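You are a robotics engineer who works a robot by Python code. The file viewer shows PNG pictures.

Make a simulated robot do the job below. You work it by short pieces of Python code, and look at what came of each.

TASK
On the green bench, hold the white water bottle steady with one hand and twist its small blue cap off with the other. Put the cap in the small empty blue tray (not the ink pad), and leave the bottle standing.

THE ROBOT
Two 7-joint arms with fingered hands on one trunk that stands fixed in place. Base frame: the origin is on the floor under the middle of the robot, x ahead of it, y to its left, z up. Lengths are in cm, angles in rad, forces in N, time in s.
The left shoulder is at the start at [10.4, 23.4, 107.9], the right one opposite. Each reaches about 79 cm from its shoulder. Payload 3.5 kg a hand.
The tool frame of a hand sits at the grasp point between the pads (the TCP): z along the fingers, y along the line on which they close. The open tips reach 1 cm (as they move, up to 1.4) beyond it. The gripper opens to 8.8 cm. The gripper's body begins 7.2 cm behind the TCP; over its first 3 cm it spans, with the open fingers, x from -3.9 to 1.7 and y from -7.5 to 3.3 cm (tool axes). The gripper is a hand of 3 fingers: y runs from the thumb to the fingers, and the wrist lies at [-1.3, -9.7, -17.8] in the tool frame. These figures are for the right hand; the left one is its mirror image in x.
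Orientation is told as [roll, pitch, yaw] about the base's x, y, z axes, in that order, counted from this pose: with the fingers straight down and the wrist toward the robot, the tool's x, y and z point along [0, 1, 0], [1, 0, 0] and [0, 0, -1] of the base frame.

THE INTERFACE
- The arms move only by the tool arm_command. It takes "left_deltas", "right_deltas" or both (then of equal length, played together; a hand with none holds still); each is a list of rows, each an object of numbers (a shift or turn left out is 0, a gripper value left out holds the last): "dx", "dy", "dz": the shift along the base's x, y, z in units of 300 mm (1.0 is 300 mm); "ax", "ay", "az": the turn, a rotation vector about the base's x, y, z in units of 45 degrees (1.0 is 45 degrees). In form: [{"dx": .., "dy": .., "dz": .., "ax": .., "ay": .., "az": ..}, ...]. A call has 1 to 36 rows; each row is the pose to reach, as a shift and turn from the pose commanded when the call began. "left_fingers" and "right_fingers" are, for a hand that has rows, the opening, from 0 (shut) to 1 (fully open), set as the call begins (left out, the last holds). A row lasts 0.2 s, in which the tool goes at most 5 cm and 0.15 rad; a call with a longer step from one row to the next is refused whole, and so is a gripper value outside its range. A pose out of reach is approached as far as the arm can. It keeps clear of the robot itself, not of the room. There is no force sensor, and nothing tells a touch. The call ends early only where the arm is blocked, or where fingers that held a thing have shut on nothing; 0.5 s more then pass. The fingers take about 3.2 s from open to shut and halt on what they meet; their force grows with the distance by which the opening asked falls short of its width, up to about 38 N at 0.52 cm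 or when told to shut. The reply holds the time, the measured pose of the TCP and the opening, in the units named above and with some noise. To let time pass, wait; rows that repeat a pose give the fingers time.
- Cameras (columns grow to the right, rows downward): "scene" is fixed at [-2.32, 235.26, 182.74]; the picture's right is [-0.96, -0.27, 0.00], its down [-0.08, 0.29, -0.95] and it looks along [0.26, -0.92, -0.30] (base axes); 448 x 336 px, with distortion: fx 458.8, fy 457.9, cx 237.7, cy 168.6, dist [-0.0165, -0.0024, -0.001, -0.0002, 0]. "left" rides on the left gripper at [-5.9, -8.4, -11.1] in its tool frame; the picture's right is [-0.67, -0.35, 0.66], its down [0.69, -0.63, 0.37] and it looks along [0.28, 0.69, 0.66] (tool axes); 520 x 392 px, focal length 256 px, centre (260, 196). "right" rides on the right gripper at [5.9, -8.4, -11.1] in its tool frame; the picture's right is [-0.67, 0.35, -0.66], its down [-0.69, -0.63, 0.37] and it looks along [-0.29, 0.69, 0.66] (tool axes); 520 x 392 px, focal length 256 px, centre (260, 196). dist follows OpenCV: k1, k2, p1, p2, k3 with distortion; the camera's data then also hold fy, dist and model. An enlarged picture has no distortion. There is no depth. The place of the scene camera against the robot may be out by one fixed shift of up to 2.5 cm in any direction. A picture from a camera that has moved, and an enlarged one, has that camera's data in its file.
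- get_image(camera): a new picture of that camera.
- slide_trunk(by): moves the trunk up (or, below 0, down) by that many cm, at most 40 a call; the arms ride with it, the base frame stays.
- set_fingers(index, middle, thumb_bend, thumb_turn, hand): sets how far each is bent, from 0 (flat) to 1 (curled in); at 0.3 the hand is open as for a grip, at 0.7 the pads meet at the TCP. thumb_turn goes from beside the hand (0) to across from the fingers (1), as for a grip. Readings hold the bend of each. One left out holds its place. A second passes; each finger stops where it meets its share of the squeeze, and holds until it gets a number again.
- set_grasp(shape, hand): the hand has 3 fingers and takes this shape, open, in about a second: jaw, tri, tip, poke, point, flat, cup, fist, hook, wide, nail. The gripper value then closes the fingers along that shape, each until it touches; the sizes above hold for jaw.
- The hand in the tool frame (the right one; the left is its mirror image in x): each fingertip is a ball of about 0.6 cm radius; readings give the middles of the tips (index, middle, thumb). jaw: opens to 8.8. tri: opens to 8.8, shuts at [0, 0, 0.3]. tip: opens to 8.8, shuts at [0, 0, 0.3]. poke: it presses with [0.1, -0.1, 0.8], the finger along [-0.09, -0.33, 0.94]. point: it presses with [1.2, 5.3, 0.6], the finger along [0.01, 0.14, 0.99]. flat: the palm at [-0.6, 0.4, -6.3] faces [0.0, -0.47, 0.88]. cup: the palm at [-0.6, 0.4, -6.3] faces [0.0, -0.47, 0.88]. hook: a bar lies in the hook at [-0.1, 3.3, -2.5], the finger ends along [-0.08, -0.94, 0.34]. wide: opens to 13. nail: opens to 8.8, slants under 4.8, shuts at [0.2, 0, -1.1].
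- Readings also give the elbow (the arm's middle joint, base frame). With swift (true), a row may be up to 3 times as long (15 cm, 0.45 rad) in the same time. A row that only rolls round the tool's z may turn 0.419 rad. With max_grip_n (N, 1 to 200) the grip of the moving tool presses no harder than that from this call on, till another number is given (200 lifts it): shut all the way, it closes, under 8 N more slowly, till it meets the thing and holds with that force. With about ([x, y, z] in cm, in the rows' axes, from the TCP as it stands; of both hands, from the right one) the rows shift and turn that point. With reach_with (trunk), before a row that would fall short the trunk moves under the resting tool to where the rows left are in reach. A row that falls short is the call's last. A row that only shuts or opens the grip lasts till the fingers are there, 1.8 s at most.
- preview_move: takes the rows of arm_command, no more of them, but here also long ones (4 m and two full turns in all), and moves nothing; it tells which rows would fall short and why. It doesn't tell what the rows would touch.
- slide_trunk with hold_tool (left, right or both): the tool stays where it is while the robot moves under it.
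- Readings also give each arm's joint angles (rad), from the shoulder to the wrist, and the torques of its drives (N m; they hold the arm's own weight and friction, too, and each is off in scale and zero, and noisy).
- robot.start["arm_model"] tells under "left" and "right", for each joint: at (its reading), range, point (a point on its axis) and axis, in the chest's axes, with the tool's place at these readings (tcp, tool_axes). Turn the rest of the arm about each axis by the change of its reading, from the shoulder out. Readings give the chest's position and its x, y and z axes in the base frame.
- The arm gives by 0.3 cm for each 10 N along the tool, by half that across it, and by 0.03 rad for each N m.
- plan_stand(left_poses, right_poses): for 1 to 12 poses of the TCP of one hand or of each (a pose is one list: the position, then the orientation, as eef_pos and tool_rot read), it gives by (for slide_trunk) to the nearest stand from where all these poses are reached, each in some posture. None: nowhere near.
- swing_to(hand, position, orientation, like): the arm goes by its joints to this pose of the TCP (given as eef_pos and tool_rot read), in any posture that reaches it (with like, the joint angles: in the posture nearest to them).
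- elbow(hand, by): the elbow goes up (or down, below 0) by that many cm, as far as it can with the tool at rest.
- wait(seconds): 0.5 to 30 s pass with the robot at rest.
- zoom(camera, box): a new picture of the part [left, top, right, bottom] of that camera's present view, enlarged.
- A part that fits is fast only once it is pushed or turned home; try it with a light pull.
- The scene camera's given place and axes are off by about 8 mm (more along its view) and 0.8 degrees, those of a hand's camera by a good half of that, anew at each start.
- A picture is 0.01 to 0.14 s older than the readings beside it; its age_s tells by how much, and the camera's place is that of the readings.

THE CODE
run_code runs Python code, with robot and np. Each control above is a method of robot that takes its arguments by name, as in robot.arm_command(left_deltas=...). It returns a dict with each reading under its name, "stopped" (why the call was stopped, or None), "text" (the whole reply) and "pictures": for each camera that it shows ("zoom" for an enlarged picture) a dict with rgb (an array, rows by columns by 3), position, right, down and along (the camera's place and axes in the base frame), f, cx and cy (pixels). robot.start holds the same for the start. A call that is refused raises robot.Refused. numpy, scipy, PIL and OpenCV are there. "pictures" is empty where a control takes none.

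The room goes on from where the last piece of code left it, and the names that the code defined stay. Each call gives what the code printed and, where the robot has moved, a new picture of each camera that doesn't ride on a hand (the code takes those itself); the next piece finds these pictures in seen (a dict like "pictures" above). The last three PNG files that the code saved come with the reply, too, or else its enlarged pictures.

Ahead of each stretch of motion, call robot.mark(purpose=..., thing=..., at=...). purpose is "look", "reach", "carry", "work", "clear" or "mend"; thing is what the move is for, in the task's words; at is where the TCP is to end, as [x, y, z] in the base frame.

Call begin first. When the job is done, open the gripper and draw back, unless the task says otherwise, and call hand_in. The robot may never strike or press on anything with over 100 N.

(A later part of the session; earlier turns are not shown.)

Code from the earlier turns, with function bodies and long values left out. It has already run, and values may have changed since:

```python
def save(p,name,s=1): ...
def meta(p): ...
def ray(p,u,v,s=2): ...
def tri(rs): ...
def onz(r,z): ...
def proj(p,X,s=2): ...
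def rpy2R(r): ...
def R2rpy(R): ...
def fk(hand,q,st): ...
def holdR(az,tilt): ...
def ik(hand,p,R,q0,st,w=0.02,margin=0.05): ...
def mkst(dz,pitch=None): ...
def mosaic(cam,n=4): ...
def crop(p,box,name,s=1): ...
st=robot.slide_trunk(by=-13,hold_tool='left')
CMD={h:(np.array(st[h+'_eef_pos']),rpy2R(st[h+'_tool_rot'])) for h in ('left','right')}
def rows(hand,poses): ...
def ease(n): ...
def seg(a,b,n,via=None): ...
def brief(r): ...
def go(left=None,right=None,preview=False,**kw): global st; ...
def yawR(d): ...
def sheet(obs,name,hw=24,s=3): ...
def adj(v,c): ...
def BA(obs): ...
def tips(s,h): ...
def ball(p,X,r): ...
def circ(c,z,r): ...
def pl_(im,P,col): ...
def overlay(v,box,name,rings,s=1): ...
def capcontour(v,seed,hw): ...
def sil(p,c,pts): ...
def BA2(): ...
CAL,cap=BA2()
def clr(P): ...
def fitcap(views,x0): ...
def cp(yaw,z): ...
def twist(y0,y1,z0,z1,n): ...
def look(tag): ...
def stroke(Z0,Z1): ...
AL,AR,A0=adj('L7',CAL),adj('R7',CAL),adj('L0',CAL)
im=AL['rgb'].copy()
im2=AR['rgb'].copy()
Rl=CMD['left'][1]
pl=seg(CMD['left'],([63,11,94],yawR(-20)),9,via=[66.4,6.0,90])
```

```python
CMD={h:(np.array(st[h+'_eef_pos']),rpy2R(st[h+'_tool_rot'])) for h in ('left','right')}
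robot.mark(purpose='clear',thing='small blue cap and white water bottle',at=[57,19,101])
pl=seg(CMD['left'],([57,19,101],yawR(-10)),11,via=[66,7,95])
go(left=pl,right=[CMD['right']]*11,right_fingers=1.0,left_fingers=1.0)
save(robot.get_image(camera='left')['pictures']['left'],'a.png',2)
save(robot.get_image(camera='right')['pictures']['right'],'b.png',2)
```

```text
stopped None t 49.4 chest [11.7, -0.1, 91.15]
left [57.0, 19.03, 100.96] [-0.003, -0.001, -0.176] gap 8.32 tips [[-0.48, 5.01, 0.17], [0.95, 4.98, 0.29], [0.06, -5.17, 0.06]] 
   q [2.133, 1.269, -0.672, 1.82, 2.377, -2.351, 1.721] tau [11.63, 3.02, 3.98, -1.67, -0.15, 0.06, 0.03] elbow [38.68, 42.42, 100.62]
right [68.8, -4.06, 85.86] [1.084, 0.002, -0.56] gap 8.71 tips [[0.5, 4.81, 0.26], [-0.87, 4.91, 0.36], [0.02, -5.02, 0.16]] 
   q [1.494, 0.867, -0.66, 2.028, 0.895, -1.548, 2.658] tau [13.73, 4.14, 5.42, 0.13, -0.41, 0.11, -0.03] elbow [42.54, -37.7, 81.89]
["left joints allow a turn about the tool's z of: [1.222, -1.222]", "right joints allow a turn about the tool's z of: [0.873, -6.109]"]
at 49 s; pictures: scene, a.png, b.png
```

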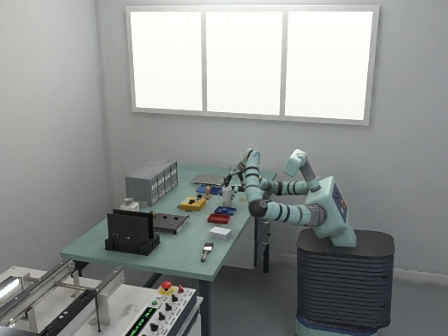

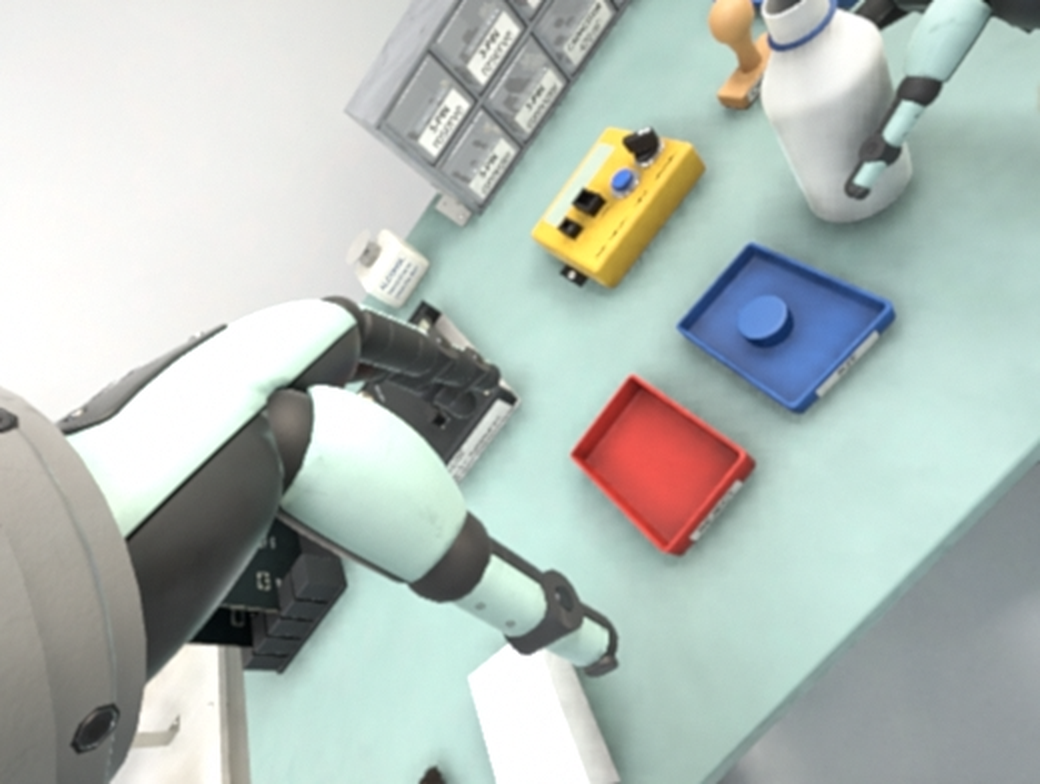

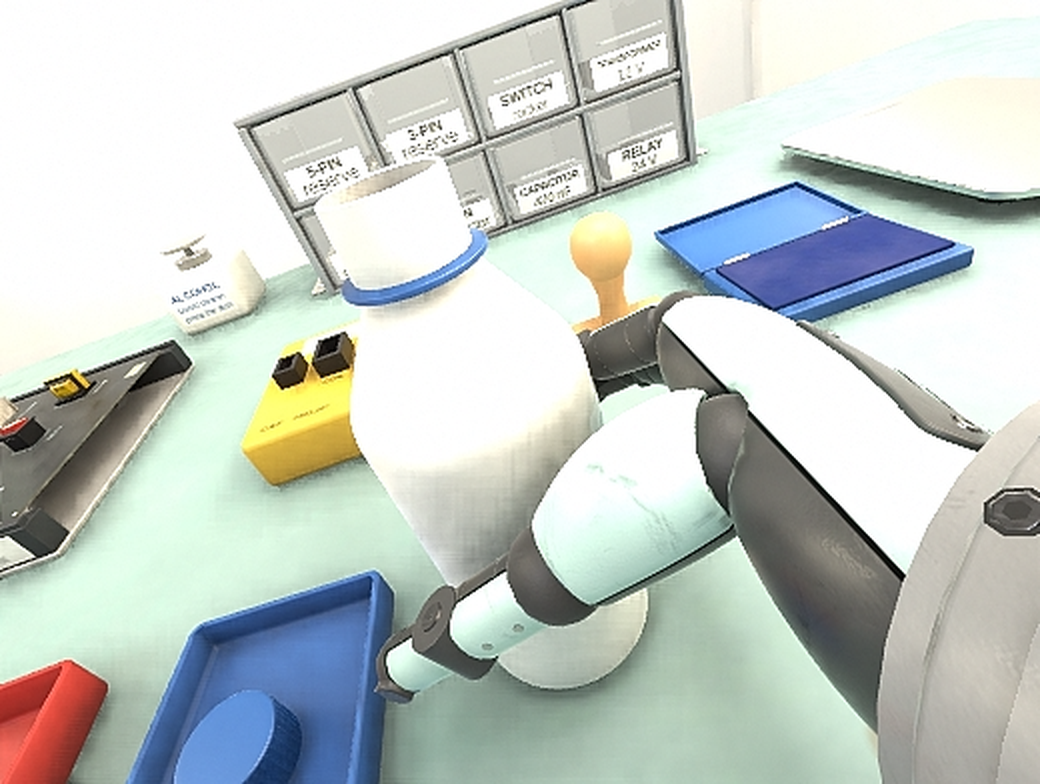

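```python
p0,R=CMD['right'];end=p0-17*R[:,2]+[0,0,1]
pr=seg(CMD['right'],(end,holdR(60,36)),10,via=p0-9*R[:,2])
pv=robot.preview_move(right_deltas=rows('right',pr));print(pv['text'])
assert 'every row is in reach' in pv['text']
robot.mark(purpose='clear',thing='white water bottle',at=end.round(1).tolist())
go(right=pr)
save(robot.zoom(camera='scene',box=[170,160,280,245])['pictures']['zoom'],'a.png',2)
save(robot.get_image(camera='left')['pictures']['left'],'b.png',2)
save(robot.get_image(camera='right')['pictures']['right'],'c.png',2)
```

```text
every row is in reach
right fingertips at the last pose, as now bent (base frame): [[65.4, -18.7, 95.0], [65.1, -19.4, 93.9], [56.6, -14.2, 94.7]]
stopped None t 52.0 chest [11.61, 0.05, 91.15]
left [57.03, 18.98, 100.95] [-0.003, -0.001, -0.176] gap 8.32 tips [[-0.48, 5.01, 0.17], [0.95, 4.98, 0.29], [0.06, -5.17, 0.06]] 
   q [2.126, 1.267, -0.67, 1.82, 2.372, -2.347, 1.717] tau [12.01, 3.11, 3.96, -1.72, -0.08, -0.03, 0.02] elbow [38.68, 42.42, 100.62]
right [60.91, -16.86, 94.84] [0.94, 0.005, -0.526] gap 8.71 tips [[0.5, 4.81, 0.26], [-0.87, 4.91, 0.36], [0.02, -5.02, 0.16]] 
   q [1.478, 1.408, -0.349, 2.236, 1.557, -1.578, 2.501] tau [10.06, 6.18, 5.25, -1.57, -0.29, 0.01, 0.06] elbow [34.32, -48.4, 91.41]
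["right joints allow a turn about the tool's z of: [0.524, -1.047]"]
at 52 s; pictures: scene, a.png, b.png, c.png
```

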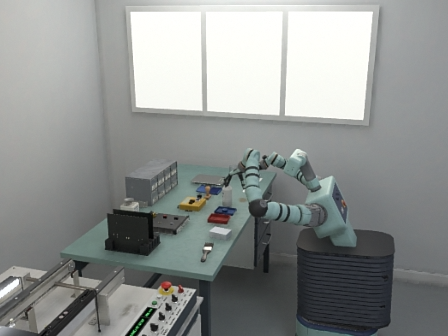

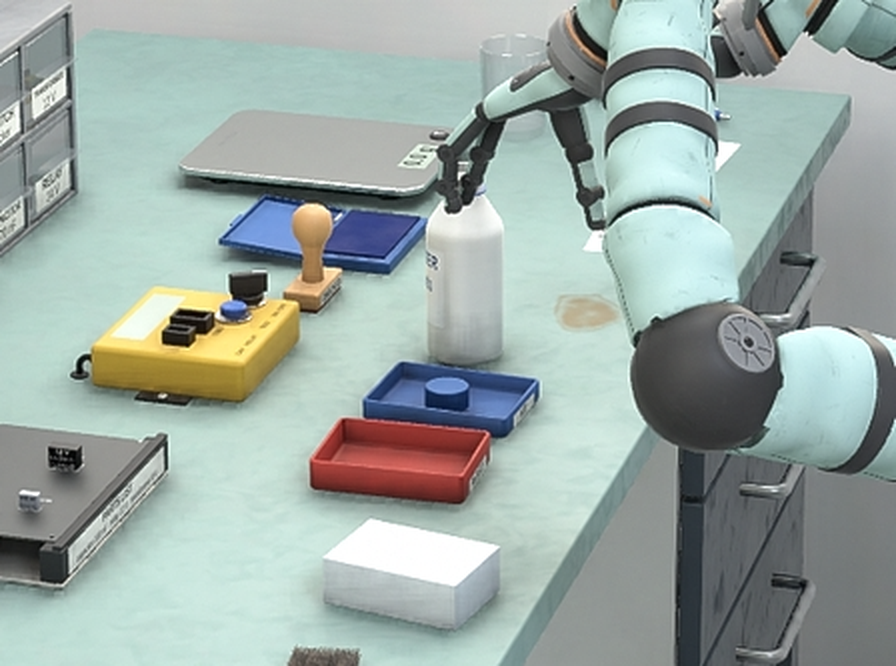

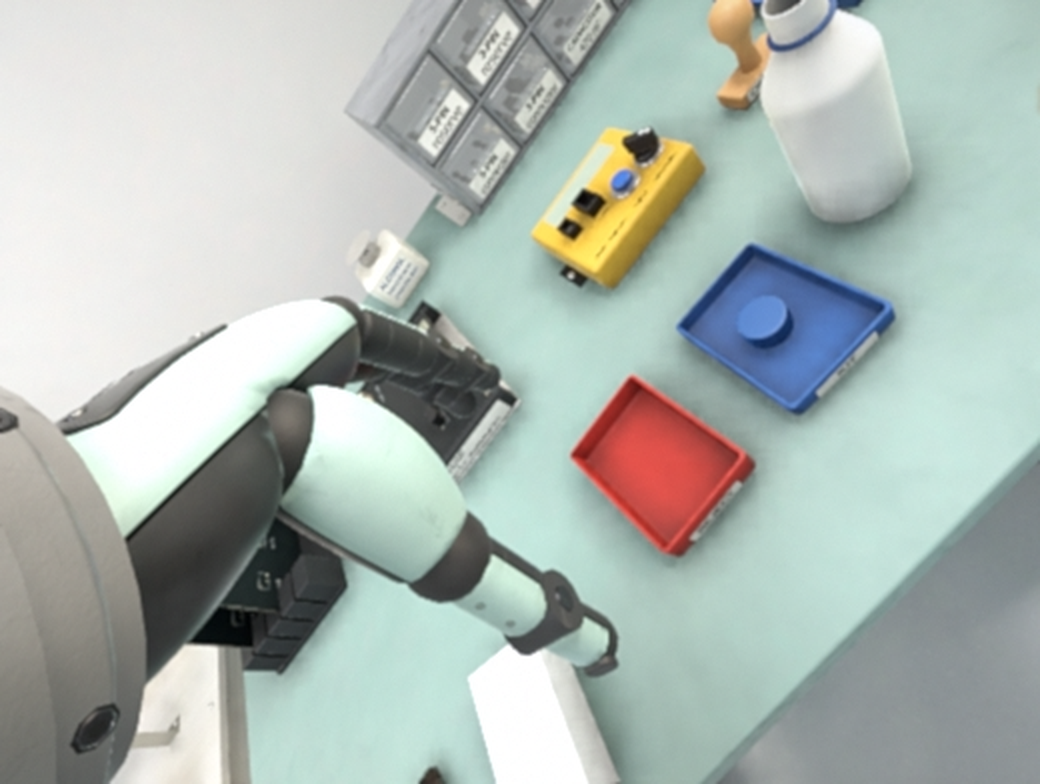

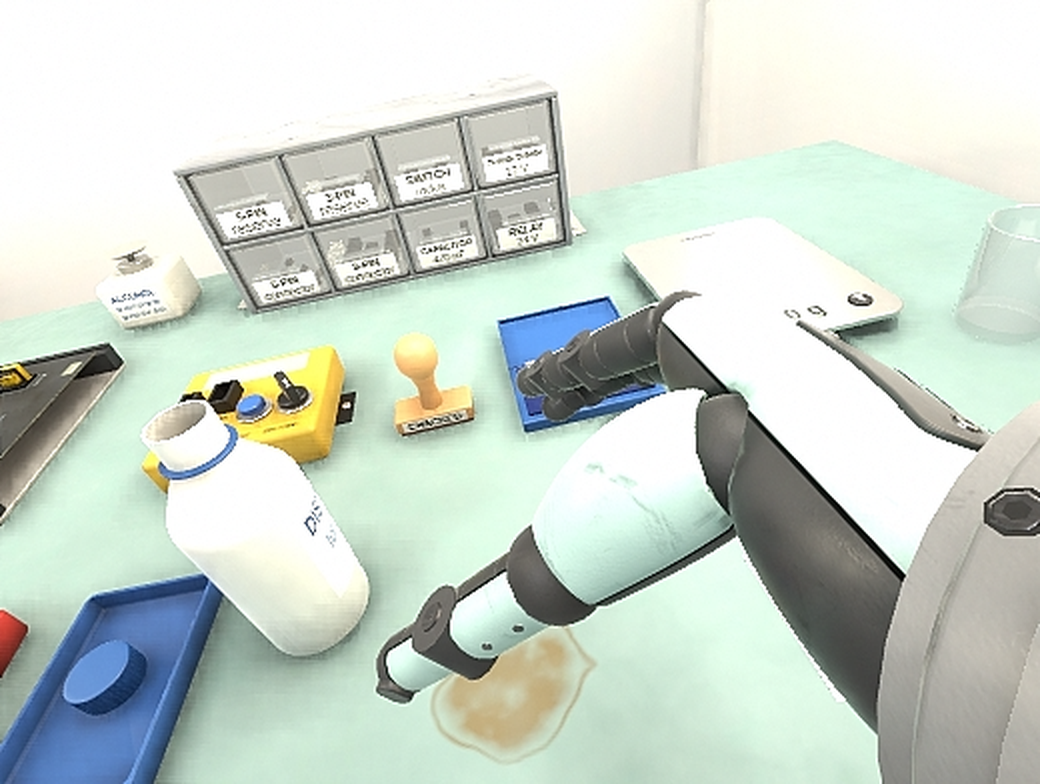

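Request:
hand_in()

```text
Handed in.
```

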